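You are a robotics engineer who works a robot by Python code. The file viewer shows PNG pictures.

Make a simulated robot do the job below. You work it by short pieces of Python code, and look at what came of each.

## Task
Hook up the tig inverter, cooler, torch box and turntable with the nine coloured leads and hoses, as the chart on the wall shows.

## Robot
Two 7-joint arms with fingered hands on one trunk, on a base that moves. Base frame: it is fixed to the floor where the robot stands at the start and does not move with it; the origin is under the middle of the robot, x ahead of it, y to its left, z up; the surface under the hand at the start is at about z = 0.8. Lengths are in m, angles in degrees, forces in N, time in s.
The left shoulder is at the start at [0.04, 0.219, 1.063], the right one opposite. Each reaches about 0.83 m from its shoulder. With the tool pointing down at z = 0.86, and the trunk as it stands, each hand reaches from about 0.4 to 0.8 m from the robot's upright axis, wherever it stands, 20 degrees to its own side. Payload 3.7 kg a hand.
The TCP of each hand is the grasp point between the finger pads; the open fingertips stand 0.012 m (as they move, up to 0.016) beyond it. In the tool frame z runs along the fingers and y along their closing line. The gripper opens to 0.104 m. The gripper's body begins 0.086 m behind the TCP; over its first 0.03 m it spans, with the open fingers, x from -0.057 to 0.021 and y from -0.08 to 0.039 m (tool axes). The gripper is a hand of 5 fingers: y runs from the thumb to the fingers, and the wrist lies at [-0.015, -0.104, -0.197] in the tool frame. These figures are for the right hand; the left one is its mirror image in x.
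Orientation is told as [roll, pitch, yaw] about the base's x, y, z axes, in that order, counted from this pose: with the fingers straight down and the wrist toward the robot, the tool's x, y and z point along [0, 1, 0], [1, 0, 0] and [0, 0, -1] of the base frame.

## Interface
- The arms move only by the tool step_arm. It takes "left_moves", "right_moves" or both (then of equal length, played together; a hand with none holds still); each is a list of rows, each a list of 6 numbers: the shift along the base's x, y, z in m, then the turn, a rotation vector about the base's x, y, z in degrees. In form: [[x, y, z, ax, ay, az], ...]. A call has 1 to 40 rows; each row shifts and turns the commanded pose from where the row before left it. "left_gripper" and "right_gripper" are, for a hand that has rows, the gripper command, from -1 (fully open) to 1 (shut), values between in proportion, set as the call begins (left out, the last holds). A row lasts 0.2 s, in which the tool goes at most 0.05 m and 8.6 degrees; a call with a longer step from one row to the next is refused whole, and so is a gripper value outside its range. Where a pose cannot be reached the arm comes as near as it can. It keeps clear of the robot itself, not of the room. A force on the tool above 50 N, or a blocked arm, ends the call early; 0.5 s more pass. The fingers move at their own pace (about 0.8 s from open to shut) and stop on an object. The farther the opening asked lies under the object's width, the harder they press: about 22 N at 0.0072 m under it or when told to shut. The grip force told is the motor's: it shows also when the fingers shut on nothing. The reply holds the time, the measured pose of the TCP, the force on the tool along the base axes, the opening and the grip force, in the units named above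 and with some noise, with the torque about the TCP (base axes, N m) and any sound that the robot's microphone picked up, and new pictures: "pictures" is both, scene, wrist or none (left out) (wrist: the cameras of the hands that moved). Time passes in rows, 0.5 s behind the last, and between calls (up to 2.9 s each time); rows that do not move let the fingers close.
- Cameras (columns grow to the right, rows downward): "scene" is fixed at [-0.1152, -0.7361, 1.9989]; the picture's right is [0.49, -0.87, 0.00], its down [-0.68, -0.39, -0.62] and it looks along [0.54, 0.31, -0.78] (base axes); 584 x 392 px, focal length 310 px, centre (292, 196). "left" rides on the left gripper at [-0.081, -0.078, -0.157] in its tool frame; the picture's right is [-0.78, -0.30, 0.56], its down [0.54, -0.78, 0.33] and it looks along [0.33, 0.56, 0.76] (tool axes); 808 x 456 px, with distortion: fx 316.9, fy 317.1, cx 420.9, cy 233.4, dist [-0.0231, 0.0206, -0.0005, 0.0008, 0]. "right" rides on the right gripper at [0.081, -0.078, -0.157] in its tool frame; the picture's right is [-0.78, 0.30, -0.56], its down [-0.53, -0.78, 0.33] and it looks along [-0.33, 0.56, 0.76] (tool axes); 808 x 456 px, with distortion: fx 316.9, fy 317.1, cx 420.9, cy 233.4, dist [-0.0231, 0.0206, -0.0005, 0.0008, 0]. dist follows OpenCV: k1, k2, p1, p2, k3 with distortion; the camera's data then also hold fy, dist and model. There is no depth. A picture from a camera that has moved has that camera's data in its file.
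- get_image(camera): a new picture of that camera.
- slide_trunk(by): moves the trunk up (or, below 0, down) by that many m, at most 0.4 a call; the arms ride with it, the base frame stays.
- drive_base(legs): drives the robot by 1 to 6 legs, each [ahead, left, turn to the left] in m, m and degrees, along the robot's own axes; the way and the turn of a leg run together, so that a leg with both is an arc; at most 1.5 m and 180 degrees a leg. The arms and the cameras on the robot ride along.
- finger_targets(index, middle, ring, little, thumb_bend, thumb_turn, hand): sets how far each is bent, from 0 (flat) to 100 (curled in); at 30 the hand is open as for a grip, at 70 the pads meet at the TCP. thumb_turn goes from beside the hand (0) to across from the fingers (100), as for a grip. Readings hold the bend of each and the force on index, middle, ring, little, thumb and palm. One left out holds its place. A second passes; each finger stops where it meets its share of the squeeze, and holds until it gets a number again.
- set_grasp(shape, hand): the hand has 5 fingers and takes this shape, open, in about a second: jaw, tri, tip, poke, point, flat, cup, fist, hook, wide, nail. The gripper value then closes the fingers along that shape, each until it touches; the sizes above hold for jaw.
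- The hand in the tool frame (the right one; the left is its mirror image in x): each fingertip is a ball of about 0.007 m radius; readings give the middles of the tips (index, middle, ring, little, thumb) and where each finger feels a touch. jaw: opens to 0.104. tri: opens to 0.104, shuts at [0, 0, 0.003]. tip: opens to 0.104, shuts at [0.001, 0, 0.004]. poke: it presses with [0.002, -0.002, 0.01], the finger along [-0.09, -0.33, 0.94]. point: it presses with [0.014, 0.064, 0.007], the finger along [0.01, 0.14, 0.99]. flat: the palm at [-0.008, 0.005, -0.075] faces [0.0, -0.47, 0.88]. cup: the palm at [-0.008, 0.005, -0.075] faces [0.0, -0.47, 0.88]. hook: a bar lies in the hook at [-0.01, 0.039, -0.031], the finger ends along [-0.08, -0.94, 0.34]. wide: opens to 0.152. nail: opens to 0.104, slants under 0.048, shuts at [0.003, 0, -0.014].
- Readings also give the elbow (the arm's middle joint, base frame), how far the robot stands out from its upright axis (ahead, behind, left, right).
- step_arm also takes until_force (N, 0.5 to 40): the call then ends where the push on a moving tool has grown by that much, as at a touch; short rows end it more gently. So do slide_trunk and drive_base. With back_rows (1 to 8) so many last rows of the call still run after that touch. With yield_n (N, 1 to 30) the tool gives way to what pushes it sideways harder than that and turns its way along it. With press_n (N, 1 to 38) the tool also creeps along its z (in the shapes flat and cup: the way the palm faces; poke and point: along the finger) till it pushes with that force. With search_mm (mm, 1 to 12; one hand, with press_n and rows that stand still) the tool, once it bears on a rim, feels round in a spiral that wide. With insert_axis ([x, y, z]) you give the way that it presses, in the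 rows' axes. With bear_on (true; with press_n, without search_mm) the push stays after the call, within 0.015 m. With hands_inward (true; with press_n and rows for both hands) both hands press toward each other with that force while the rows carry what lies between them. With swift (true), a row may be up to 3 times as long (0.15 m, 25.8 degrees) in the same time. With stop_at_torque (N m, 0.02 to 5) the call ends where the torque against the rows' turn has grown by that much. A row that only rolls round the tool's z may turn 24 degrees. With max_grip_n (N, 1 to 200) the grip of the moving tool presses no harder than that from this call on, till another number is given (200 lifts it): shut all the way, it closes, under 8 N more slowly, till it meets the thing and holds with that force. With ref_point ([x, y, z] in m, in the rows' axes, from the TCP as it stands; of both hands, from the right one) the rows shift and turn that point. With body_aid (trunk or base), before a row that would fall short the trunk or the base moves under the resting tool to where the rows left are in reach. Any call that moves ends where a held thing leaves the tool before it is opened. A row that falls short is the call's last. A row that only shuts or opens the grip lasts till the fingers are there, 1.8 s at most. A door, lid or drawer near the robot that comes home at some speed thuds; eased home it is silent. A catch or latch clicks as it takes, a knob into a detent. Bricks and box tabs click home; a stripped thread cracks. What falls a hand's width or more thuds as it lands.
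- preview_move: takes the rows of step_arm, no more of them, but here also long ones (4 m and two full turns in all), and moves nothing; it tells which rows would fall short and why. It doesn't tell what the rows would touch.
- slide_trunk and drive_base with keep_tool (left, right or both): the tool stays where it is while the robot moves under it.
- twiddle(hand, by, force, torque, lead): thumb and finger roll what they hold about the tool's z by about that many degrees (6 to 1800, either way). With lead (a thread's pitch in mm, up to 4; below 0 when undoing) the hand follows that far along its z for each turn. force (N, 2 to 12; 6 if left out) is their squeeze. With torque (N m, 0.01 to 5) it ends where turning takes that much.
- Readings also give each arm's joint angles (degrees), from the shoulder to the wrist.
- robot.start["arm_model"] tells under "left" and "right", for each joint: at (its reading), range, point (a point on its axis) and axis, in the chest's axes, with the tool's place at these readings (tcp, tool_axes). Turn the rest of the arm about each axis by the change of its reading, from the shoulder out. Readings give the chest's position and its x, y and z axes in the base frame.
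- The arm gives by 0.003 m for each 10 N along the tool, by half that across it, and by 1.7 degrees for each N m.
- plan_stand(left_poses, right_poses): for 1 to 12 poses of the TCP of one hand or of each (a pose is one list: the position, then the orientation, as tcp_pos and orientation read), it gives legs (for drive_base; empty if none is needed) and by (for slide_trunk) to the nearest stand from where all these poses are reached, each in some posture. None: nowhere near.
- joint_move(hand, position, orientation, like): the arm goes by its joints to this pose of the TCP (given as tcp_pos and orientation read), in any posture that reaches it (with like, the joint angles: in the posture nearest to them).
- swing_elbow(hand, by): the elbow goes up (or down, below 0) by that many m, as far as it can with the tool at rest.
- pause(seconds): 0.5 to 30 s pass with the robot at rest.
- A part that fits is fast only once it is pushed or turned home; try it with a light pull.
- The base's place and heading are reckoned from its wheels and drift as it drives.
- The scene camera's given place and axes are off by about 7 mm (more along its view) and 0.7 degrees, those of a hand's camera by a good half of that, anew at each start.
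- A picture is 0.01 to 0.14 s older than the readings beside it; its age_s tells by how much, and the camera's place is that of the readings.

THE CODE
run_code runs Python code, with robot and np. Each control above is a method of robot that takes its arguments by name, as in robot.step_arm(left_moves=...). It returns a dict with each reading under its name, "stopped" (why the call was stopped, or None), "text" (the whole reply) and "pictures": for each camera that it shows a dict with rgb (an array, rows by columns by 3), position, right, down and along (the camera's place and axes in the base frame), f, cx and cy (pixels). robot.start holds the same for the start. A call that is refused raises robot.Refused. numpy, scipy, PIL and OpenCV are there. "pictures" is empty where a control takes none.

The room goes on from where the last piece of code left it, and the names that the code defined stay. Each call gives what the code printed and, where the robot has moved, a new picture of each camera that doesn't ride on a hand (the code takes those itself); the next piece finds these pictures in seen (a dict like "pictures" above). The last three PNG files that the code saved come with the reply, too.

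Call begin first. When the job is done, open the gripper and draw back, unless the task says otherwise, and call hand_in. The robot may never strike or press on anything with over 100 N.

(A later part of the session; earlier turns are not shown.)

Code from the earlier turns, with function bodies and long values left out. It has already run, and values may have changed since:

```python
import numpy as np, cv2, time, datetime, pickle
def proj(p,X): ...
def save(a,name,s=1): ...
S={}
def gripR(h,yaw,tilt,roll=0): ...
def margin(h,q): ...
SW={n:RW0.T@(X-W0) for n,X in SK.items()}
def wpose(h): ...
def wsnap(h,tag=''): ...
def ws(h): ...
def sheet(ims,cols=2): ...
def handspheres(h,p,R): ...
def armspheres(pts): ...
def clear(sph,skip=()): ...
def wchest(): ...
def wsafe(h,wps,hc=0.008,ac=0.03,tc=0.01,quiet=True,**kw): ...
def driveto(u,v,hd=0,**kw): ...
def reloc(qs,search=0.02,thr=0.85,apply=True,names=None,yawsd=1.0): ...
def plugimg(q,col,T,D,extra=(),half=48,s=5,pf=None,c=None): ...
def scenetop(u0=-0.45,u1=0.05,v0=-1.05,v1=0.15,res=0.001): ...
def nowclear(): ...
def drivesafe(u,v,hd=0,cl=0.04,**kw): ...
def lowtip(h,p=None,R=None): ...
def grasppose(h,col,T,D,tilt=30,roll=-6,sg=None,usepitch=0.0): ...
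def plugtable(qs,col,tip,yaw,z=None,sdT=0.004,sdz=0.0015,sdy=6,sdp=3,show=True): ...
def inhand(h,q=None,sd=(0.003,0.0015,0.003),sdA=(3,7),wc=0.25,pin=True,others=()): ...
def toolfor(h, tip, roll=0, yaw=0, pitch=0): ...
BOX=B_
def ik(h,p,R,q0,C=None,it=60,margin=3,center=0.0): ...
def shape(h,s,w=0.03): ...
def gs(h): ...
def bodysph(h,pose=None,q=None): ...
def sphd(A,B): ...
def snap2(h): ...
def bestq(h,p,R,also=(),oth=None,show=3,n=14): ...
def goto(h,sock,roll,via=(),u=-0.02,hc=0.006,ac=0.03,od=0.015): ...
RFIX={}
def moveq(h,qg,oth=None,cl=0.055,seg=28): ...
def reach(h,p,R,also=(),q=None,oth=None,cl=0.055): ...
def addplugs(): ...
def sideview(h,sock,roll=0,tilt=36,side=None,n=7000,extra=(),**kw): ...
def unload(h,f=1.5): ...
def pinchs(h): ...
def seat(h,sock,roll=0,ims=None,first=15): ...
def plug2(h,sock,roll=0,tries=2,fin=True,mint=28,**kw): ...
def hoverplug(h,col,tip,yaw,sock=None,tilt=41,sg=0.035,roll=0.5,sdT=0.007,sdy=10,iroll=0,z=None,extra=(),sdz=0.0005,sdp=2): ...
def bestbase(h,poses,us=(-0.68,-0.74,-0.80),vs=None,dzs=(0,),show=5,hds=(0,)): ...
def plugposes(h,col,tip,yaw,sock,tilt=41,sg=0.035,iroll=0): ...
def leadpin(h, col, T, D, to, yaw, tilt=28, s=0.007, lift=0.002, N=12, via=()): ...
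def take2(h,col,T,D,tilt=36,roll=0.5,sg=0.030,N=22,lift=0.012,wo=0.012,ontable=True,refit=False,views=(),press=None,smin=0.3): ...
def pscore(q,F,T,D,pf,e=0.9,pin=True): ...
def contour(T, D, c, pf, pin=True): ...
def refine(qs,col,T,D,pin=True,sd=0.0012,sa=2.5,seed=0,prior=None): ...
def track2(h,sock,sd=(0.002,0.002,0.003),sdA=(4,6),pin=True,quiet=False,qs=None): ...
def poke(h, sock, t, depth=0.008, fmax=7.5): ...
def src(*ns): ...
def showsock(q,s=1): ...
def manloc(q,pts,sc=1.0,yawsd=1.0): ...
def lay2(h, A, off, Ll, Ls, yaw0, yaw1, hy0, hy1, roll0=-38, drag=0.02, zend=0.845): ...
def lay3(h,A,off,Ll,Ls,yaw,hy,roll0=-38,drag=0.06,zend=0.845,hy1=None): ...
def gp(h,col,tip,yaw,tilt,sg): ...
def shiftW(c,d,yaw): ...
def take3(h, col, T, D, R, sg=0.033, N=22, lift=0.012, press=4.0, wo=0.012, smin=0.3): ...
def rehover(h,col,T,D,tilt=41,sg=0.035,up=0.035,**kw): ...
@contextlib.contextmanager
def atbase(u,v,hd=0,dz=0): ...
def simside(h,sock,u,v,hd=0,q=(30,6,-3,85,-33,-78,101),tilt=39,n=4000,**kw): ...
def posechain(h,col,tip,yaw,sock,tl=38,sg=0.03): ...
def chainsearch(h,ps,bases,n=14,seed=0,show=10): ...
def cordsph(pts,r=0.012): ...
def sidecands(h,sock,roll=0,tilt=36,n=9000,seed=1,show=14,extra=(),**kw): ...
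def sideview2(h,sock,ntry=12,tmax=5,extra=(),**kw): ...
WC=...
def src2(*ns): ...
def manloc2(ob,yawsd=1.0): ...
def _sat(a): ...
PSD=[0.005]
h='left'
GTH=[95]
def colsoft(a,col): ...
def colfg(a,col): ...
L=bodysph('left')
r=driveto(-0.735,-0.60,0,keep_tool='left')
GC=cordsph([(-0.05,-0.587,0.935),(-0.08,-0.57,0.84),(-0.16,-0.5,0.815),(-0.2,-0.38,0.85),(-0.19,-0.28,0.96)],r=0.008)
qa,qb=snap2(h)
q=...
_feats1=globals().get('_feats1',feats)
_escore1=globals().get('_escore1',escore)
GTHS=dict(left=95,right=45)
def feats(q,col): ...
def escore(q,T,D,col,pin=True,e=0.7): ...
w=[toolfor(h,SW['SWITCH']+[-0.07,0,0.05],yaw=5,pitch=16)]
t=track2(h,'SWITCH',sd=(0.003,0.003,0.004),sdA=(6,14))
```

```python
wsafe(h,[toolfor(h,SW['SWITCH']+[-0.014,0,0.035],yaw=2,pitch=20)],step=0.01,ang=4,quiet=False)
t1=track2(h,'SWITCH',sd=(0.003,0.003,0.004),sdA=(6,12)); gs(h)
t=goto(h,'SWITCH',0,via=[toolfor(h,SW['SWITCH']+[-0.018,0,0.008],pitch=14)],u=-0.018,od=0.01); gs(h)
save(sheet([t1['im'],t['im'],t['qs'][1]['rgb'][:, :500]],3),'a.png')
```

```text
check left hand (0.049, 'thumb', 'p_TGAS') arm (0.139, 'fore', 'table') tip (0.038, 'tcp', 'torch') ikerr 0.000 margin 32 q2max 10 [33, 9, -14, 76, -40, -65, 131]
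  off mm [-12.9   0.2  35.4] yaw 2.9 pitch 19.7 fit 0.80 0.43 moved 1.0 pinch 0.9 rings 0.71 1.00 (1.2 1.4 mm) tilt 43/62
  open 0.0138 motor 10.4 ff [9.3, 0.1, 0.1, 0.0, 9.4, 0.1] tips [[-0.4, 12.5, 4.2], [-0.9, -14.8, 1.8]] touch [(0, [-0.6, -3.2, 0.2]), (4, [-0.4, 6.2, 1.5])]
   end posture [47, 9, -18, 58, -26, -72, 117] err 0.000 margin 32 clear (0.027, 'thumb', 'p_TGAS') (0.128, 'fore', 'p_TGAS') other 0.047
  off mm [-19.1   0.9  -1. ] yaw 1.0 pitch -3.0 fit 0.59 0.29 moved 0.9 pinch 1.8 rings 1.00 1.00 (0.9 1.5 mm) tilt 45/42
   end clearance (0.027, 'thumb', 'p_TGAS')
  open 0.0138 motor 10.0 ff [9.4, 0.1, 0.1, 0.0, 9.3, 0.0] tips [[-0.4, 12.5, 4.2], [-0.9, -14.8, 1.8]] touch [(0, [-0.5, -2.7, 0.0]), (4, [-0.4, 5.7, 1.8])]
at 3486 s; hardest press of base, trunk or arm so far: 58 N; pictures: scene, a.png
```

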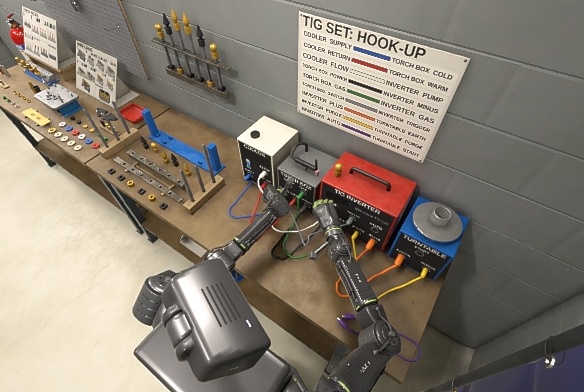

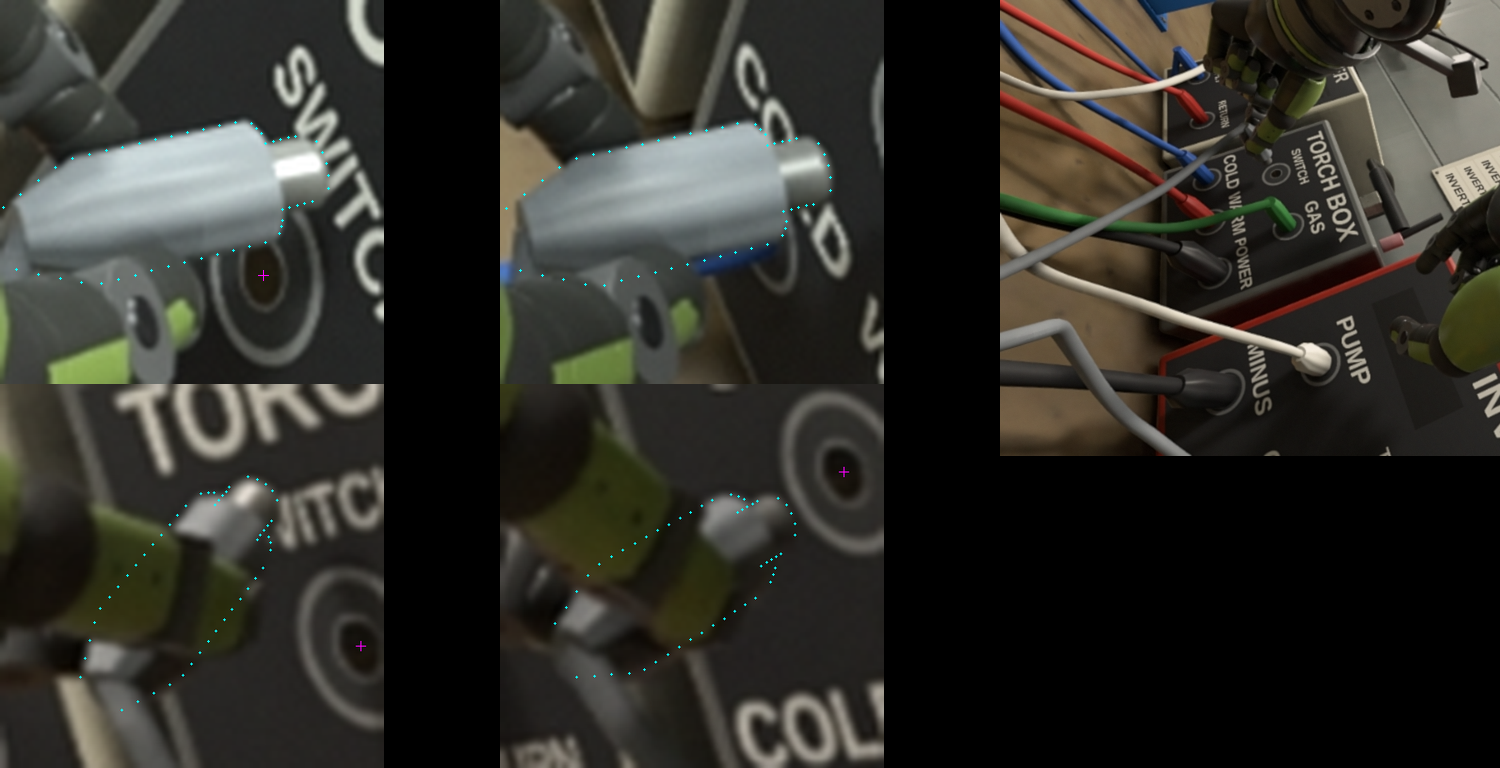

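```python
GTHS['right']=35
ok=plug2(h,'SWITCH',0,mint=30,turns=1,n=6,atol=4); print(ok)
```

```text
off mm [-19.    0.6  -0.9] yaw 0.2 pitch -1.9 fit 0.58 0.28 moved 0.8 pinch 1.5 rings 1.00 1.00 (0.7 1.6 mm) tilt 44/42
  off mm [-5.3 -1.7  0.4] yaw -1.1 pitch -2.6 fit 0.56 0.28 moved 1.5 pinch 1.9 rings 0.86 0.81 (1.1 1.4 mm) tilt 45/42
  off mm [-6.2  0.5  4.3] yaw 0.2 pitch 3.2 fit 0.51 0.29 moved 5.2 pinch 3.0 rings 0.88 0.83 (1.4 1.5 mm) tilt 39/42
  off mm [-4.9 -0.7 -1.9] yaw -1.4 pitch 2.0 fit 0.55 0.28 moved 1.4 pinch 2.3 rings 0.90 0.88 (1.6 1.5 mm) tilt 40/42
  off mm [-3.7  1.3 -2.4] yaw -0.7 pitch -0.2 fit 0.54 0.28 moved 3.8 pinch 1.6 rings 0.87 0.85 (1.4 1.4 mm) tilt 43/42
  off mm [-5.1 -0.1  0.3] yaw 1.6 pitch -4.0 fit 0.57 0.29 moved 0.6 pinch 2.8 rings 0.86 0.81 (1.3 1.6 mm) tilt 46/42
  off mm [ 0.3 -0.9 -0.6] yaw -5.5 pitch 0.3 fit 0.51 0.22 moved 2.5 pinch 1.9 rings 0.83 0.81 (1.4 1.5 mm) tilt 42/42
   poke -1.0:-0.1 0.5:-0.5 2.0:-3.3 2.8:-4.4 4.3:-4.9 5.8:-5.4 7.3:-7.9 lever [ 0.9 -2.2] lat [0.  1.1]
  off mm [-11.8  -2.1   4.3] yaw -2.5 pitch 7.7 fit 0.54 0.29 moved 8.4 pinch 3.8 rings 1.00 0.89 (0.7 1.5 mm) tilt 35/42
  off mm [-6.5 -0.6 -6.3] yaw -1.1 pitch -9.2 fit 0.50 0.23 moved 6.0 pinch 2.5 rings 1.00 0.89 (1.0 1.2 mm) tilt 44/35
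  off mm [-5.3 -0.5 -0.3] yaw -1.6 pitch -9.5 fit 0.56 0.27 moved 0.8 pinch 2.2 rings 0.89 0.88 (1.3 1.0 mm) tilt 44/35
  off mm [ 3.9 -0.1 -0.1] yaw -3.1 pitch -5.2 fit 0.54 0.23 moved 1.9 pinch 2.8 rings 0.78 0.67 (1.1 2.0 mm) tilt 40/35
   poke -1.0:-0.1 0.5:-0.5 2.0:-1.4 2.8:-3.2 3.6:-4.0 4.4:-4.6 5.9:-6.7 7.4:-8.2 lever [-0.8 -4.6] lat [1.  1.3]
push 4.2:[-11, -1, 1] 4.6:[-14, 0, 2] 4.7:[-15, 0, 0] 6.7:[-17, 0, 1] lat mm [-1.2  1.5]
  off mm [ 5.4  0.2 -0.5] yaw 1.0 pitch -6.6 fit 0.52 0.23 moved 2.2 pinch 2.9 rings 0.75 0.67 (0.8 1.6 mm) tilt 41/35
  off mm [ 5.1  0.2 -0.3] yaw 1.0 pitch -5.7 fit 0.53 0.21 moved 0.6 pinch 2.6 rings 0.78 0.53 (1.0 1.7 mm) tilt 40/35
  open 0.0123 motor 21.5 ff [21.2, 0.1, 0.0, 0.0, 20.6, 0.1] tips [[-1.4, 13.2, 4.3], [0.3, -14.5, 2.1]] touch [(0, [0.2, -4.6, -0.7]), (4, [-0.4, 5.3, 0.8])]
push 5.5:[-2, 1, -1] 4.6:[-4, 1, 0] 4.7:[-6, 1, 0] 5.0:[-8, 0, 0] 6.8:[-11, 1, 0] 8.5:[-14, 1, 0] 10.8:[-10, -1, -1]heard: snap lat mm [0.6 0.2]
pull (u mm, N) [(9.1, -5.7), (8.8, -3.6), (8.7, -0.7), (8.6, 2.5), (8.6, 4.6)]
DONE 16 SWITCH
True
at 3544 s; hardest press of base, trunk or arm so far: 58 N; pictures: scene, a.png
```

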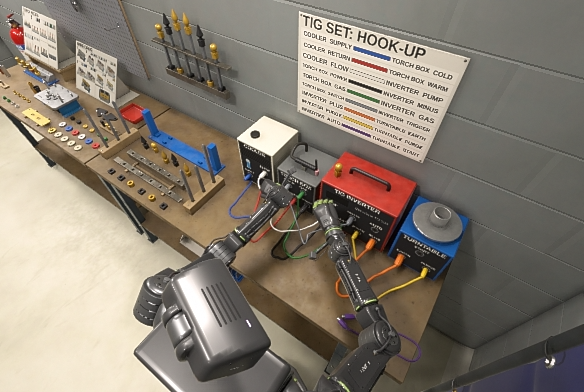

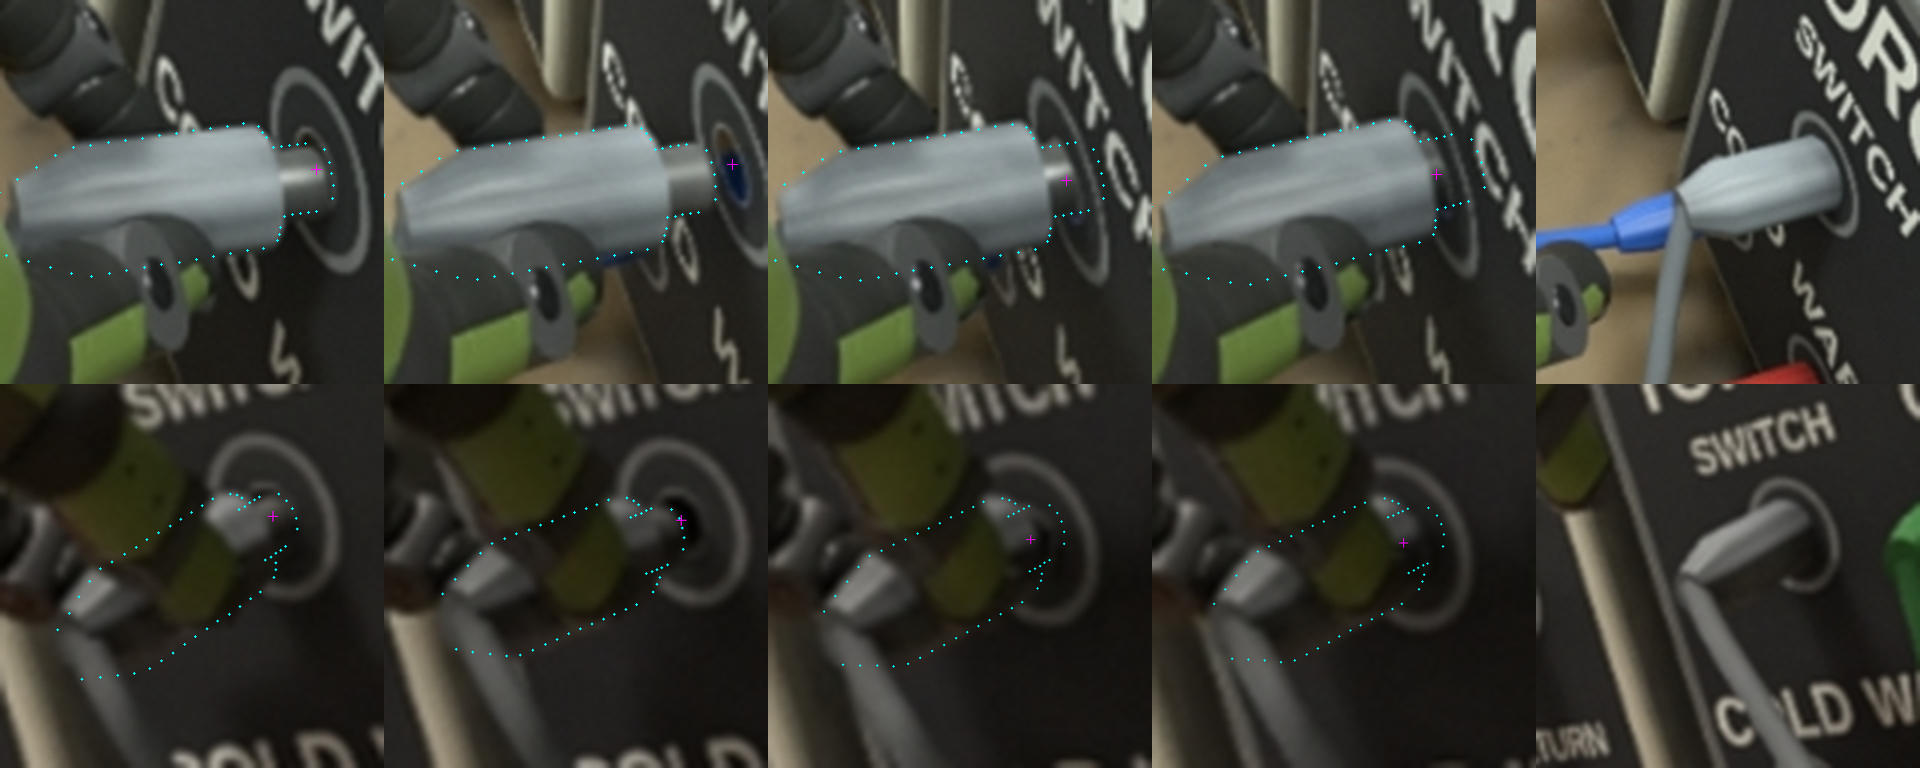

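```python
p,R=wpose('left'); wsafe('left',[(p+[-0.05,0.0,0.05],R),(p+[-0.13,0.06,0.10],R)],step=0.03,quiet=False)
p,R=wpose('right'); wsafe('right',[(p+[-0.05,-0.02,0.08],R),(p+[-0.14,-0.05,0.12],R)],step=0.03,quiet=False)
ws('left'); ws('right')
drivesafe(-0.86,-0.45,0)
save(scenetop(u0=-0.5,u1=0.05,v0=-1.1,v1=-0.1,res=0.0008),'b.png')
```

```text
check left hand (0.102, 'thumb', 'torch') arm (0.153, 'upper', 'table') tip (0.058, 'tcp', 'p_SWITCH') ikerr 0.000 margin 1 q2max 21 [36, 15, -1, 114, -25, -114, 81]
check right hand (0.089, 'curl', 'inv') arm (0.003, 'upper', 'screen') tip (0.075, 'tcp', 'inv') ikerr 0.000 margin 24 q2max 35 [73, 35, -80, 120, 1, -38, 41]
Traceback (most recent call last):
  File "code407", line 2, in <module>
    p,R=wpose('right'); wsafe('right',[(p+[-0.05,-0.02,0.08],R),(p+[-0.14,-0.05,0.12],R)],step=0.03,quiet=False)
                        ~~~~~^^^^^^^^^^^^^^^^^^^^^^^^^^^^^^^^^^^^^^^^^^^^^^^^^^^^^^^^^^^^^^^^^^^^^^^^^^^^^^^^^^^
RuntimeError: too close: {'hand': (0.089, 'curl', 'inv'), 'arm': (0.003, 'upper', 'screen'), 'tip': (0.075, 'tcp', 'inv'), 'err': np.float64(6.958016491431413e-06), 'margin': 24.45803263530462, 'q': array([ 72.9253,  35.3056, -79.5812, 119.542 ,   0.9211, -37.6047,  40.7014]), 'q2': np.float64(35.30564935999415)}
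at 3546 s; hardest press of base, trunk or arm so far: 58 N; pictures: scene
```

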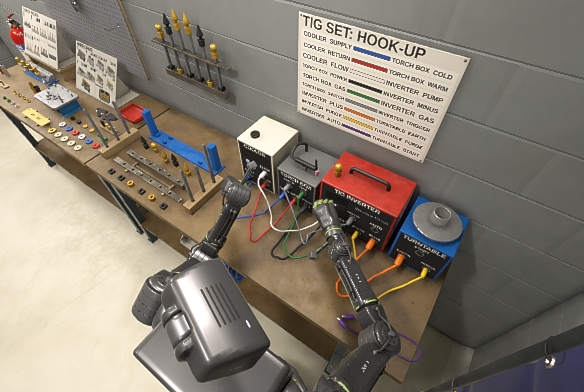

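```python
p,R=wpose('right'); wsafe('right',[(p+[-0.02,0.0,0.04],R)],step=0.02,quiet=False)
drivesafe(-0.88,-0.60,0)
drivesafe(-0.88,-0.47,0)
moveq('right',[6,2,-22,125,0,-20,20],bodysph('left'))
save(scenetop(u0=-0.5,u1=0.05,v0=-1.1,v1=-0.1,res=0.0008),'b.png')
```

```text
check right hand (0.085, 'curl', 'inv') arm (0.091, 'upper', 'screen') tip (0.071, 'tcp', 'inv') ikerr 0.000 margin 38 q2max 18 [65, 18, -76, 82, -9, -16, 41]
drive clearance (0.087, 'right tcp', 'inv')
base [-0.878 -0.599  0.455]
drive clearance (0.106, 'right upper', 'screen')
base [-0.884 -0.466  0.255]
   way [[6, 2, -22, 125, 0, -20, 20]]
right w [-0.3844 -0.4821  1.1346] F [-0.3  0.3  1. ] T [-0.01, 0.05, -0.02] open 0.0309 ff [0.0, 0.0, 0.0, 0.0, 0.0, 0.1] q [12, 14, -31, 125, -28, -24, 56] elb [-0.764 -0.751  0.93 ]
at 3555 s; hardest press of base, trunk or arm so far: 58 N; pictures: scene, b.png
```

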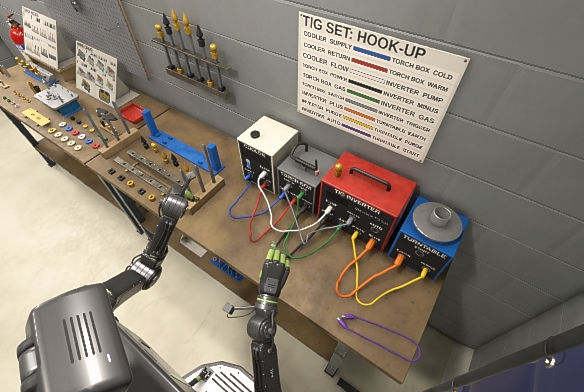

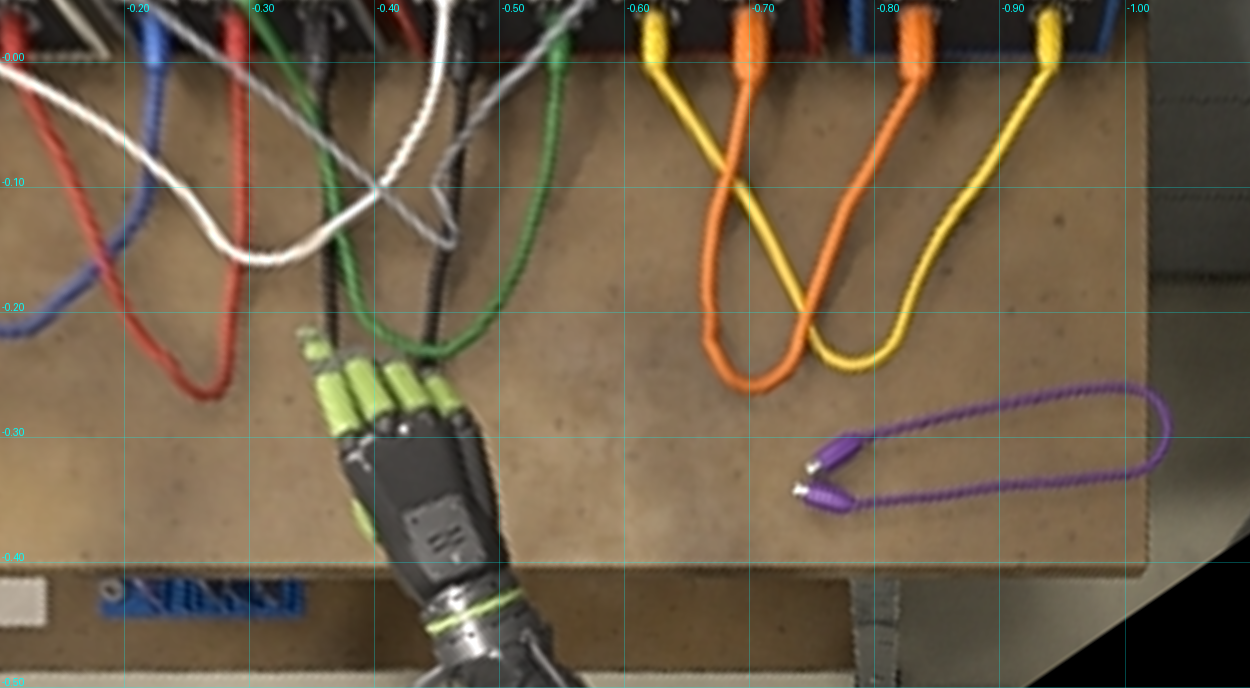

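```python
h='right'; tip=(-0.325,-0.748); yaw=124
print(BOX['screen'],BOX['turn'],BOX['platter'],BOX['tube'])
for tl in (45,):
    pz=plugposes(h,'purple',tip,yaw,'START',tilt=tl,sg=0.032)
    out=bestbase(h,pz[:2],us=(-0.68,-0.74,-0.80,-0.86),vs=[-0.3,-0.38,-0.46,-0.54,-0.6],hds=(0,15),show=8); print()
out=bestbase(h,pz[2:],us=(-0.68,-0.72,-0.78),vs=[-0.4,-0.46,-0.52,-0.58],show=5)
```

```text
[-2, -0.33, -1.5, -1.05, 0, 2] [0, 0.2, -0.967, -0.771, 0.8, 1.008] [0.01, 0.19, -0.96, -0.78, 1.0, 1.04] [0.06, 0.13, -0.9, -0.835, 1.0, 1.085]
   45.1 base -0.80 -0.46 dz 0.00 hd 15 margin 32 arm 0.039 trunk 0.149 [9, 55, 0, 61, 111, -82, -36]
   44.6 base -0.74 -0.46 dz 0.00 hd 0 margin 33 arm 0.039 trunk 0.137 [23, 48, -18, 66, 107, -82, -32]
   44.5 base -0.68 -0.38 dz 0.00 hd 0 margin 28 arm 0.041 trunk 0.153 [14, 57, -14, 63, 116, -86, -42]
   44.5 base -0.68 -0.38 dz 0.00 hd 15 margin 28 arm 0.041 trunk 0.151 [-27, 56, 28, 70, 118, -87, -44]
   44.4 base -0.80 -0.54 dz 0.00 hd 0 margin 33 arm 0.037 trunk 0.122 [34, 38, -26, 61, 100, -77, -26]
   44.3 base -0.74 -0.46 dz 0.00 hd 15 margin 36 arm 0.038 trunk 0.144 [-12, 55, 14, 76, 113, -79, -34]
   43.9 base -0.86 -0.54 dz 0.00 hd 15 margin 27 arm 0.037 trunk 0.140 [25, 47, -10, 57, 103, -78, -30]
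   43.9 base -0.68 -0.46 dz 0.00 hd 15 margin 35 arm 0.038 trunk 0.133 [-27, 49, 28, 88, 110, -80, -32]

   56.3 base -0.68 -0.40 dz 0.00 hd 0 margin 40 arm 0.088 trunk 0.087 [-5, 52, 7, 91, 78, -39, 28]
   52.9 base -0.72 -0.46 dz 0.00 hd 0 margin 31 arm 0.073 trunk 0.076 [5, 47, -3, 92, 62, -41, 41]
   52.6 base -0.72 -0.40 dz 0.00 hd 0 margin 24 arm 0.089 trunk 0.104 [7, 56, -8, 83, 82, -35, 28]
   50.9 base -0.68 -0.46 dz 0.00 hd 0 margin 35 arm 0.066 trunk 0.063 [-6, 49, 4, 100, 62, -39, 43]
   43.9 base -0.72 -0.52 dz 0.00 hd 0 margin 27 arm 0.040 trunk 0.055 [6, 41, -5, 100, 48, -45, 52]
at 3555 s; hardest press of base, trunk or arm so far: 58 N; pictures: none, as the robot has not moved
```

```python
moveq('left',[6,10,-22,125,0,-30,40],bodysph('right'))
drivesafe(-0.73,-0.44,0)
GC=cordsph([(-0.05,-0.587,0.935),(-0.09,-0.53,0.87),(-0.14,-0.47,0.83),(-0.17,-0.48,0.83),(-0.14,-0.42,0.88),(-0.05,-0.272,0.935)],r=0.008)
shape(h,'tip',0.031)
G,R=gp(h,'purple',tip,yaw,44,0.032)
q0=bestq(h,G+[0,0,0.09],R,also=[(G,R)]+pz[2:],oth=bodysph('left'),show=4)
```

```text
way [[6, 10, -22, 125, 0, -30, 40]]
left w [-0.3818 -0.4298  1.0827] F [-0.1  0.6  0.3] T [0.03, 0.05, -0.01] open 0.0306 ff [0.1, 0.0, 0.0, 0.0, 0.0, 0.1] q [8, 14, -24, 126, -4, -30, 48] elb [-0.785 -0.182  0.928]
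drive clearance (0.182, 'right fore', 'table')
base [-0.73  -0.445  0.155]
   q [22, 53, -17, 71, 110, -82, -30] margin 33 arm 0.040 other 0.253 trunk 0.100
   q [25, 58, -27, 71, 118, -77, -32] margin 37 arm 0.032 other 0.262 trunk 0.118
   q [31, 62, -40, 71, 126, -72, -35] margin 37 arm 0.026 other 0.269 trunk 0.131
   q [80, 67, -116, 71, -15, 60, 124] margin 17 arm 0.027 other 0.281 trunk 0.145
at 3566 s; hardest press of base, trunk or arm so far: 58 N; pictures: scene
```

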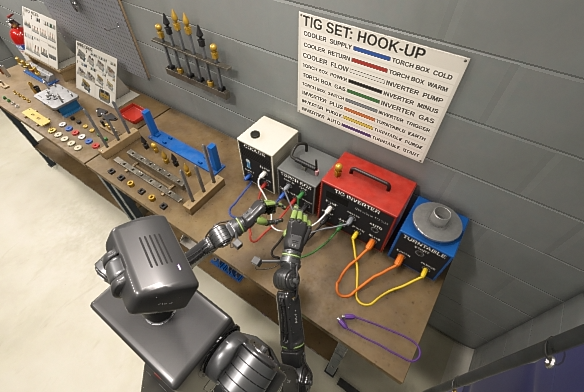

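```python
qq,e,pts=ik(h,G,R,q0,wchest(),margin=1); print(clear(armspheres(pts)),[np.round(x,3).tolist() for x in pts],clear(handspheres(h,G,R)))
q1,e,pts=ik(h,G+[0,0.08,0.09],R,np.array([15,50,-10,75,105,-82,-30.]),wchest(),margin=1); print(np.round(q1),clear(armspheres(pts)))
reach(h,G+[0,0.08,0.09],R,q=q1,cl=0.05)
q=wsnap(h); save(q['rgb'],'a.png',1.4); print([(n,proj(q,SW[n]).round(0).tolist()) for n in('AUTO','START','TRIGGER')],proj(q,np.array([*tip,0.81])))
```

```text
(0.042, 'fore', 'screen') [[-0.689, -0.592, 1.232], [-0.689, -0.66, 1.232], [-0.662, -0.728, 1.171], [-0.579, -0.88, 1.03], [-0.498, -0.914, 0.994], [-0.31, -0.957, 0.943], [-0.3, -0.913, 0.911]] (0.008, 'knuck', 'table')
[ 18.  47. -14.  84. 101. -77. -18.] (0.096, 'upper', 'screen')
   way [[12, 27, -19, 115, -1, -37, 39], [15, 38, -14, 100, 53, -55, 13], [18, 47, -14, 84, 101, -77, -18]]
right w [-0.3072 -0.6973  0.9019] F [0.1 0.3 0.5] T [0.03, 0.0, -0.02] open 0.0309 ff [0.1, 0.0, 0.0, 0.0, 0.0, 0.1] q [17, 45, -11, 84, 99, -79, -17] elb [-0.604 -0.884  1.022]
[('AUTO', [689.0, 43.0]), ('START', [1272.0, 95.0]), ('TRIGGER', [581.0, 21.0])] [457.4955 414.1307]
at 3576 s; hardest press of base, trunk or arm so far: 58 N; pictures: scene, a.png
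```

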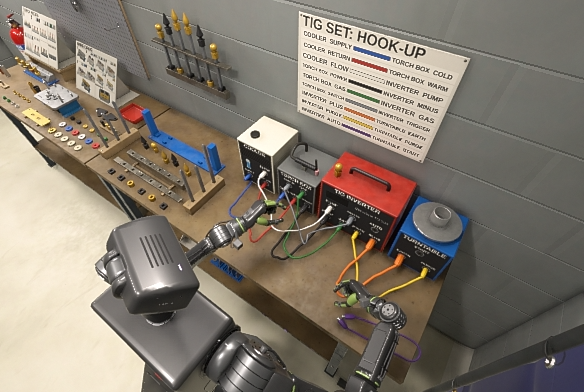

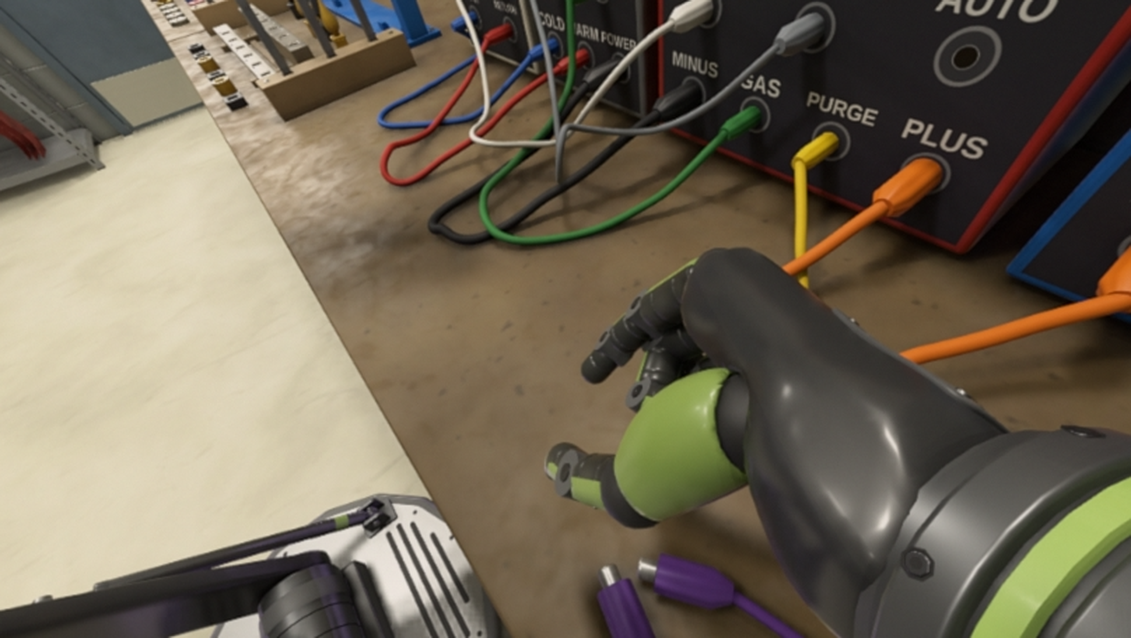

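```python
T,D=plugtable([q],'purple',tip,yaw,sdT=0.006,sdy=8,sdz=0.001)
Tn,Dn=plugtable([q],'purple',(-0.342,-0.737),72,sdT=0.005,sdy=8,sdz=0.001)
save(sheet([plugimg(q,'purple',T,D,half=48,s=5),plugimg(q,'purple',Tn,Dn,half=48,s=5)],2),'a.png')
YC=cordsph([(-0.20,-0.75,0.805),(-0.235,-0.765,0.805),(-0.243,-0.785,0.805),(-0.23,-0.81,0.805),(-0.18,-0.825,0.805)],r=0.005)+cordsph([(-0.20,-0.745,0.815),(-0.245,-0.73,0.81),(-0.262,-0.70,0.807),(-0.24,-0.67,0.807)],r=0.007)
NP=[('p',Tn-Dn*s_,0.0094) for s_ in(0.012,0.02,0.03,0.038)]
for tl in (36,40,44):
    G,R=grasppose(h,'purple',T,D,tl,0.5,0.032); G[2]+=0.802-lowtip(h,G,R)[[0,2]].min(); sp=handspheres(h,G,R)
    tips=[('tip',G+R@np.array(x),0.007) for x in np.array(S['right_fingertips'])[[0,4]]]
    print(tl,clear(sp),round(sphd(sp,YC),4),round(sphd(sp+tips,NP),4),round(sphd(tips,NP),4))
```

```text
purple tip [-0.3216 -0.7426  0.8093] yaw 125.1 pitch -0.9 score 1.12
purple tip [-0.3357 -0.7317  0.8097] yaw 74.3 pitch 0.2 score 0.93
36 (0.018, 'curl', 'table') 0.013 0.0111 0.0111
40 (0.014, 'knuck', 'table') 0.0085 0.0111 0.0111
44 (0.009, 'knuck', 'table') 0.0041 0.011 0.011
at 3576 s; hardest press of base, trunk or arm so far: 58 N; pictures: a.png
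```

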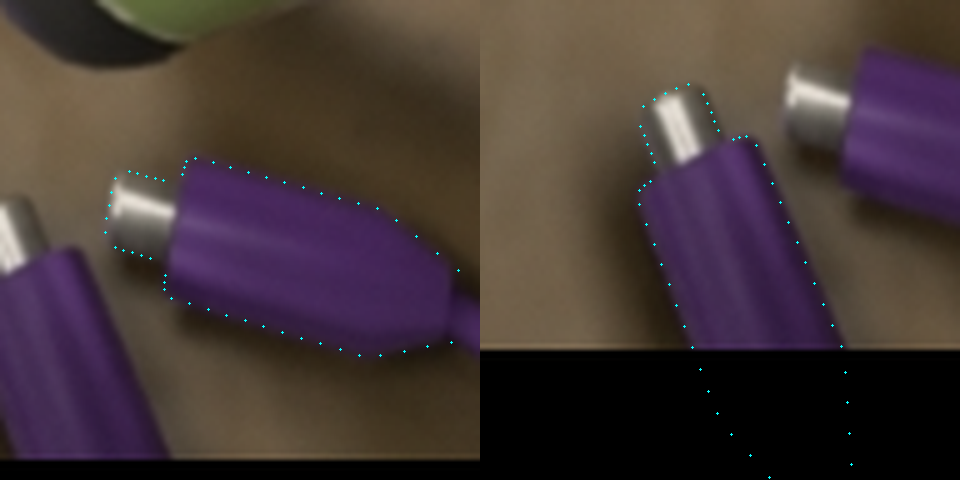

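```python
GTHS.update(left=60,right=55)
G,R=grasppose(h,'purple',T,D,41,0.5,0.032)
wsafe(h,[(G+[0,0,0.06],R)],step=0.02,quiet=False)
T,D,im=rehover(h,'purple',T,D,41,0.032); print(nowclear())
ok,ims=take2(h,'purple',T,D,tilt=41,sg=0.032,N=22,wo=0.011,press=2.5)
print(ok); save(sheet([im]+ims,3),'a.png'); ws(h)
```

```text
check right hand (0.048, 'wrist', 'screen') arm (0.053, 'fore', 'screen') tip (0.062, 'tcp', 'table') ikerr 0.000 margin 30 q2max 46 [20, 47, -11, 69, 100, -84, -32]
purple tip [-0.3227 -0.7438  0.8092] yaw 125.0 pitch -0.3 score 1.01
{'left': ((0.184, 'fore', 'table'), (0.221, 'wrist', 'table')), 'right': ((0.045, 'fore', 'screen'), (0.036, 'wrist', 'screen'))}
   centring -2.6 mm, s off 0.3, fit 1.00
STOPPED: stopped in row 9 (right hand): the force on the tool changed by as much as was asked; the commanded pose now lies on the row's line, as far along as the tool got
touch True tips low [0.8022 0.8341 0.8038]
   pressed 3.4 N [0.7, 0.0, 0.0, 0.0, 2.4, 0.1] [0.8008 0.8034]
  open 0.0130 motor 22.4 ff [20.6, 0.0, 0.0, 0.1, 23.3, 0.1] tips [[1.4, 12.7, 4.0], [0.5, -14.0, 1.9]] touch [(0, [-0.6, -4.2, 0.2]), (4, [-1.3, 4.1, 1.8])]
   gap 26.8 mm F [-0.15, -0.27, 2.95]
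  open 0.0133 motor 9.6 ff [9.0, 0.1, 0.0, 0.0, 8.9, 0.0] tips [[-0.1, 13.4, 3.9], [0.4, -14.9, 2.7]] touch [(0, [1.4, -4.4, -0.5]), (4, [1.1, 5.8, 0.1])]
inhand [ 0.0246 -0.0025  0.0208] tilt 40.3 skew -3.8 moved mm [-0.5 -1.4 -2.7] score 0.79 gaps [14.2 39.9 14.5] s [30.7 76.1 29.3] | world tip [-0.3241 -0.7448  0.8223] yaw 128.5 pitch 0.7
True
right w [-0.3031 -0.7696  0.8207] F [-0.8  0.  -0.5] T [0.02, 0.01, -0.04] open 0.0133 ff [8.9, 0.0, 0.1, 0.0, 9.0, 0.1] q [20, 43, -12, 61, 98, -83, -39] elb [-0.589 -0.873  1.018]
at 3590 s; hardest press of base, trunk or arm so far: 58 N; pictures: scene, a.png
```

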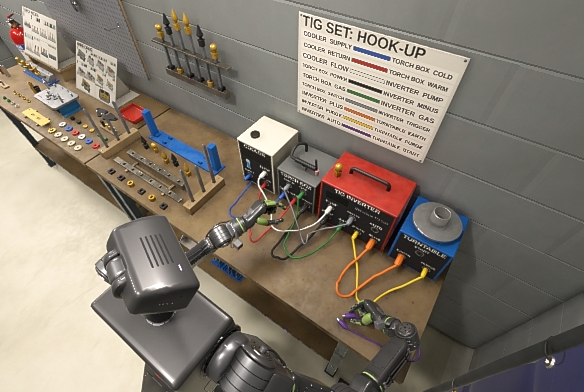

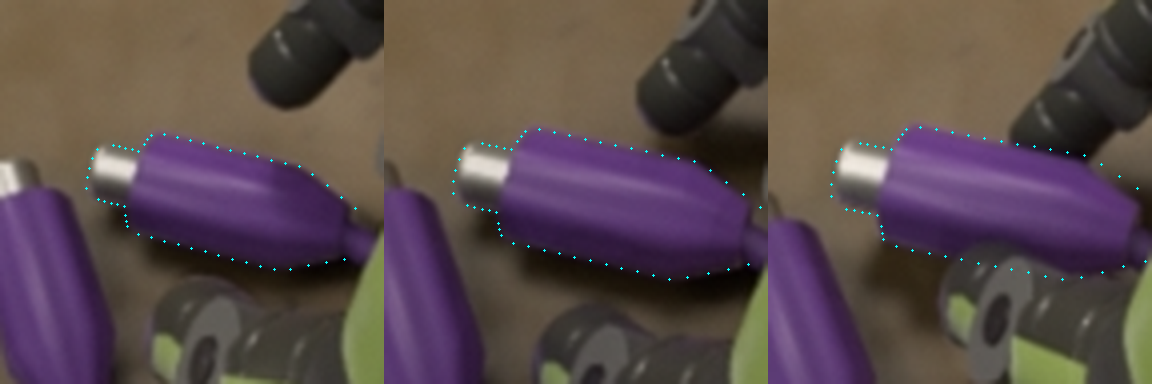

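```python
W=[toolfor(h,[-0.305,-0.745,0.86],yaw=112,pitch=3),toolfor(h,[-0.25,-0.76,0.90],yaw=88,pitch=8),toolfor(h,[-0.18,-0.79,0.935],yaw=62,pitch=12),toolfor(h,[-0.115,-0.835,0.96],yaw=35,pitch=14)]
wsafe(h,W,step=0.012,ang=4,quiet=False); gs(h); ws(h)
q,T,D=inhand(h); save(sheet([q['rgb'],plugimg(q,'purple',T,D,half=56,s=4)],2),'a.png')
save(scenetop(u0=-0.5,u1=0.05,v0=-1.15,v1=-0.4,res=0.0008),'b.png')
```

```text
check right hand (0.032, 'knuck', 'table') arm (0.051, 'fore', 'screen') tip (0.023, 'tcp', 'table') ikerr 0.000 margin 35 q2max 48 [11, 31, 7, 97, 21, -49, 78]
  open 0.0138 motor 10.2 ff [9.1, 0.0, 0.1, 0.0, 8.9, 0.0] tips [[-0.1, 13.4, 3.9], [1.2, -16.0, 3.3]] touch [(0, [1.8, -4.2, -0.4]), (4, [0.0, 7.2, -1.1])]
right w [-0.1403 -0.8536  0.9529] F [ 0.5  0.4 -0.1] T [-0.02, -0.01, 0.01] open 0.0138 ff [9.1, 0.0, 0.1, 0.0, 8.9, 0.0] q [11, 31, 8, 97, 21, -50, 77] elb [-0.618 -0.829  0.973]
inhand [0.022  0.0006 0.0267] tilt 50.1 skew 3.2 moved mm [-2.6  3.1  5.9] score 1.08 gaps [14.7 31.5 14.9] s [30.9 85.  32.2] | world tip [-0.1109 -0.8369  0.9551] yaw 28.3 pitch 4.2
at 3597 s; hardest press of base, trunk or arm so far: 58 N; pictures: scene, a.png, b.png
```

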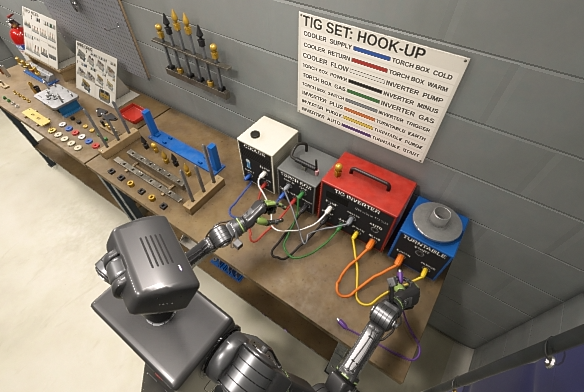

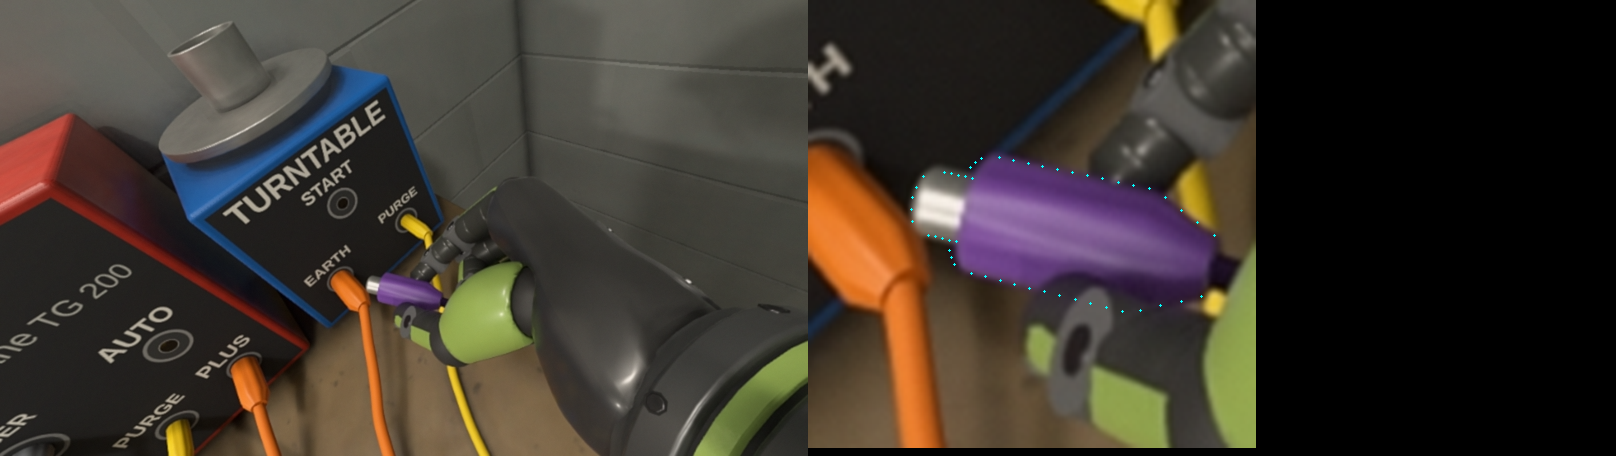

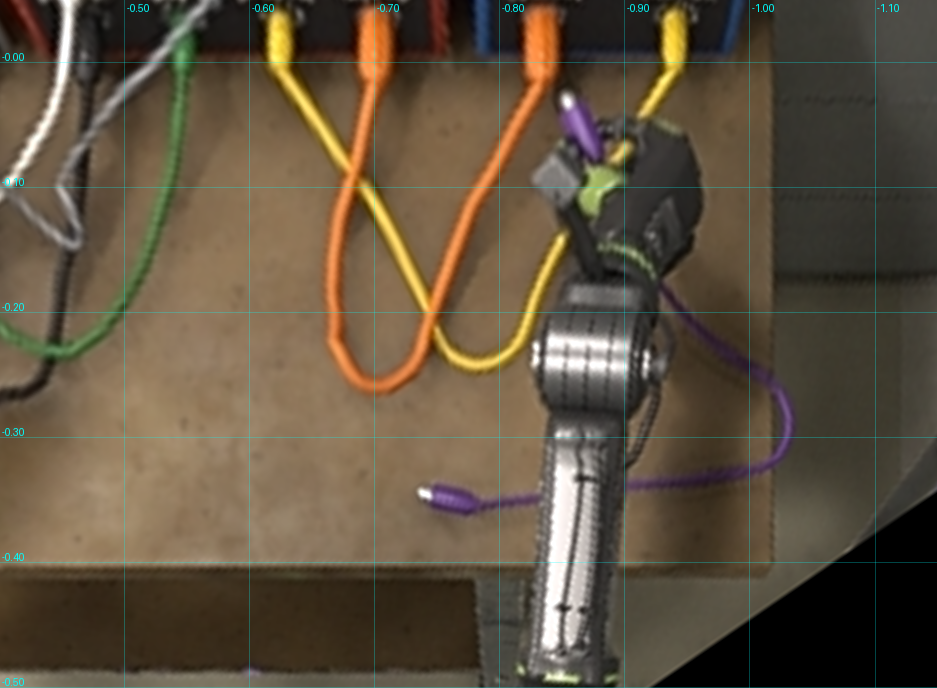

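```python
for uvh in [(-0.73,-0.445,0),(-0.69,-0.48,0),(-0.69,-0.52,0)]:
    with atbase(*uvh):
        C=wchest()
        for tl in (30,45):
            w_=(SW['START']+[-0.012,0,0.003],gripR(h,0,tl))
            q,e,pts=ik(h,*w_,np.array(S['right_joint angles']),C,it=60,margin=1); print(uvh,tl,np.round(q),round(e,4),round(margin(h,q)),clear(armspheres(pts)))
        q,e,pts=ik(h,*wpose(h),np.array(S['right_joint angles']),C,it=60,margin=1)
```

```text
(-0.73, -0.445, 0) 30 [ 59.  13.  -8.  37. -23. -67. 100.] 0.0002 35 (0.089, 'fore', 'inv')
(-0.73, -0.445, 0) 45 [ 47.  12.   1.  53. -30. -58. 106.] 0.0 35 (0.123, 'fore', 'inv')
(-0.69, -0.48, 0) 30 [ 47.  12.  -7.  61. -23. -80.  98.] 0.0 35 (0.088, 'fore', 'inv')
(-0.69, -0.48, 0) 45 [ 37.   9.   1.  71. -31. -67. 104.] 0.0 32 (0.122, 'fore', 'inv')
(-0.69, -0.52, 0) 30 [ 47.   8.  -8.  62. -27. -82. 100.] 0.0 31 (0.088, 'fore', 'inv')
(-0.69, -0.52, 0) 45 [ 37.   5.  -1.  72. -35. -69. 106.] 0.0 28 (0.123, 'fore', 'inv')
at 3597 s; hardest press of base, trunk or arm so far: 58 N; pictures: none, as the robot has not moved
```

```python
r=driveto(-0.70,-0.50,0,keep_tool='right'); print(r.get('stopped'),nowclear())
q,T,D=inhand(h)
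wsafe(h,[toolfor(h,SW['START']+[-0.075,0.008,0.03],yaw=14,pitch=10)],step=0.012,ang=4,quiet=False)
OC=cordsph([(-0.06,-0.70,0.86),(-0.12,-0.68,0.83),(-0.24,-0.67,0.81)],r=0.01)+cordsph([(-0.06,-0.83,0.86),(-0.13,-0.78,0.83),(-0.24,-0.73,0.81)],r=0.01)
sideview2(h,'START',tilt=42,az=(14,40),el=(0,32),dist=(0.2,0.40),extra=WC+GC+OC)
qa,qb=snap2(h); save(sheet([qa['rgb'],qb['rgb']],2),'a.png')
for q in (qa,qb): print([(n,proj(q,SW[n]).round(0).tolist()) for n in('START','AUTO')])
```

```text
base [-0.701 -0.5    0.055]
None {'left': ((0.166, 'fore', 'table'), (0.198, 'knuck', 'inv')), 'right': ((0.129, 'upper', 'screen'), (0.135, 'wrist', 'screen'))}
inhand [0.0213 0.0003 0.0272] tilt 51.1 skew 2.7 moved mm [-0.7 -0.3  0.5] score 1.12 gaps [14.7 30.9 14.8] s [30.9 85.5 32. ] | world tip [-0.1091 -0.8359  0.9547] yaw 28.7 pitch 3.2
check right hand (0.126, 'curl', 'p_TPURGE') arm (0.136, 'fore', 'table') tip (0.097, 'tcp', 'turn') ikerr 0.000 margin 35 q2max 21 [11, 13, 9, 103, -10, -51, 92]
   side 0: d 0.32 el 2 az 23 [576. 321.] cl 0.065 0.144 tcp [-0.14 -0.77  0.91]
   way [[44, 22, -21, 107, -26, 15, 11], [69, 5, -54, 68, -60, 21, -10], [59, -11, -84, 45, -85, 21, -20]]
left w [-0.1354 -0.7726  0.9141] F [ 0.2 -0.9 -0.8] T [-0.01, -0.03, 0.03] open 0.0305 ff [0.1, 0.0, 0.0, 0.0, 0.0, 0.0] q [60, -10, -85, 46, -85, 20, -18] elb [-0.392 -0.354  1.079]
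[('START', [337.0, 270.0]), ('AUTO', [153.0, 498.0])]
[('START', [579.0, 315.0]), ('AUTO', [848.0, 254.0])]
at 3616 s; hardest press of base, trunk or arm so far: 58 N; pictures: scene, a.png
```

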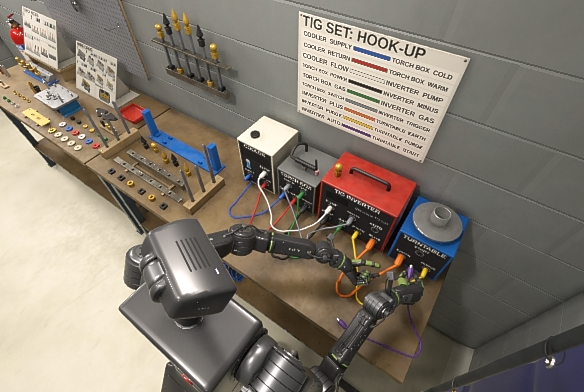

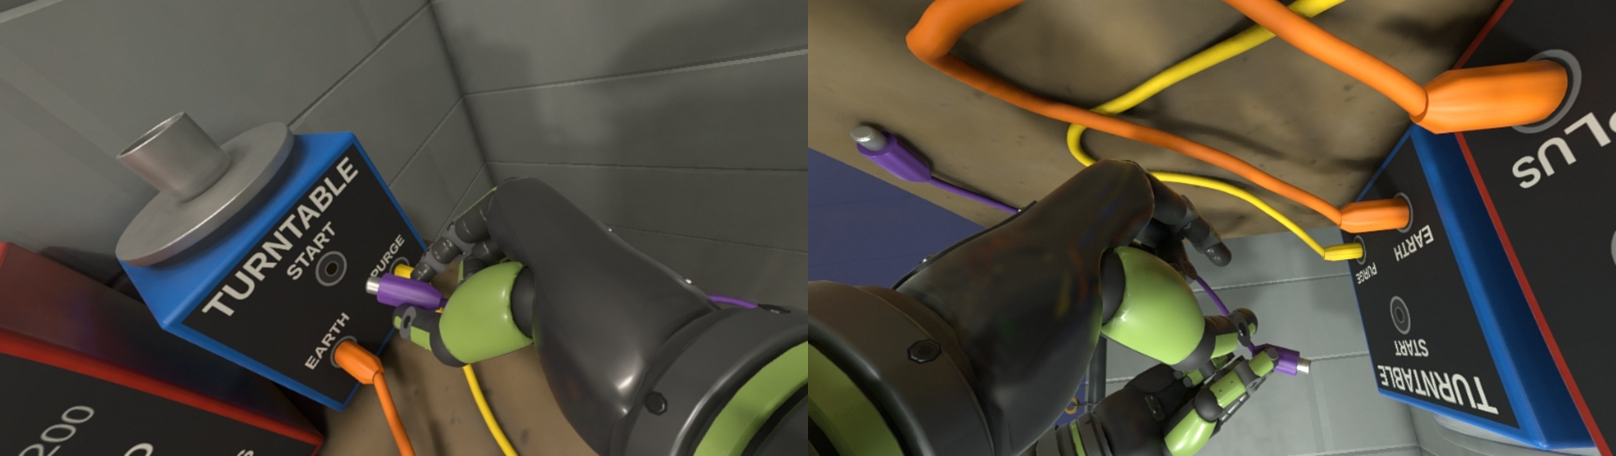

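```python
manloc2([(qa,'START',(331,268)),(qb,'START',(592,314))],yawsd=0.2)
qa,qb=snap2(h); reloc([qa,qb],names=['START'],search=0.006,thr=0.8,yawsd=0.2); RFIX.clear()
MOFF=np.array([0,0.0003,0.0005]); PSD[0]=0.004
t0=track2(h,'START',sd=(0.003,0.003,0.004),sdA=(6,12))
w=[toolfor(h,SW['START']+[-0.015,0,0.02],yaw=4,pitch=10)]
print([round(sphd(bodysph(h,x),bodysph('left')),3) for x in w])
wsafe(h,w,step=0.01,ang=4,quiet=False)
t1=track2(h,'START',sd=(0.003,0.003,0.004),sdA=(6,12)); gs(h)
save(sheet([t0['im'],t1['im']],2),'a.png',1.2)
```

```text
manloc rms 0.56 px du 10.2 dv 0.7 yaw 0.00 dz -0.1
reloc n=2 rms 0.65 px  du -0.8 dv 0.5 mm yaw 0.00 dz 0.5 ['START']
  off mm [-86.1   7.6  32.2] yaw 15.9 pitch 18.0 fit 0.94 0.48 moved 3.5 pinch 0.2 rings 1.00 1.00 (1.0 0.3 mm) tilt 43/57
[0.047]
check right hand (0.073, 'thumb', 'turn') arm (0.126, 'upper', 'table') tip (0.039, 'tcp', 'turn') ikerr 0.000 margin 27 q2max 10 [28, 5, 7, 84, -31, -59, 99]
  off mm [-16.9  -0.7  20.7] yaw 3.9 pitch 11.4 fit 0.96 0.49 moved 1.9 pinch 0.6 rings 0.85 1.00 (2.6 0.2 mm) tilt 42/53
  open 0.0141 motor 10.0 ff [9.3, 0.0, 0.0, 0.0, 9.2, 0.0] tips [[0.9, 13.4, 4.8], [1.2, -16.0, 3.3]] touch [(0, [-0.4, -5.6, -0.8]), (4, [-0.1, 6.1, 0.1])]
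at 3620 s; hardest press of base, trunk or arm so far: 58 N; pictures: scene, a.png
```

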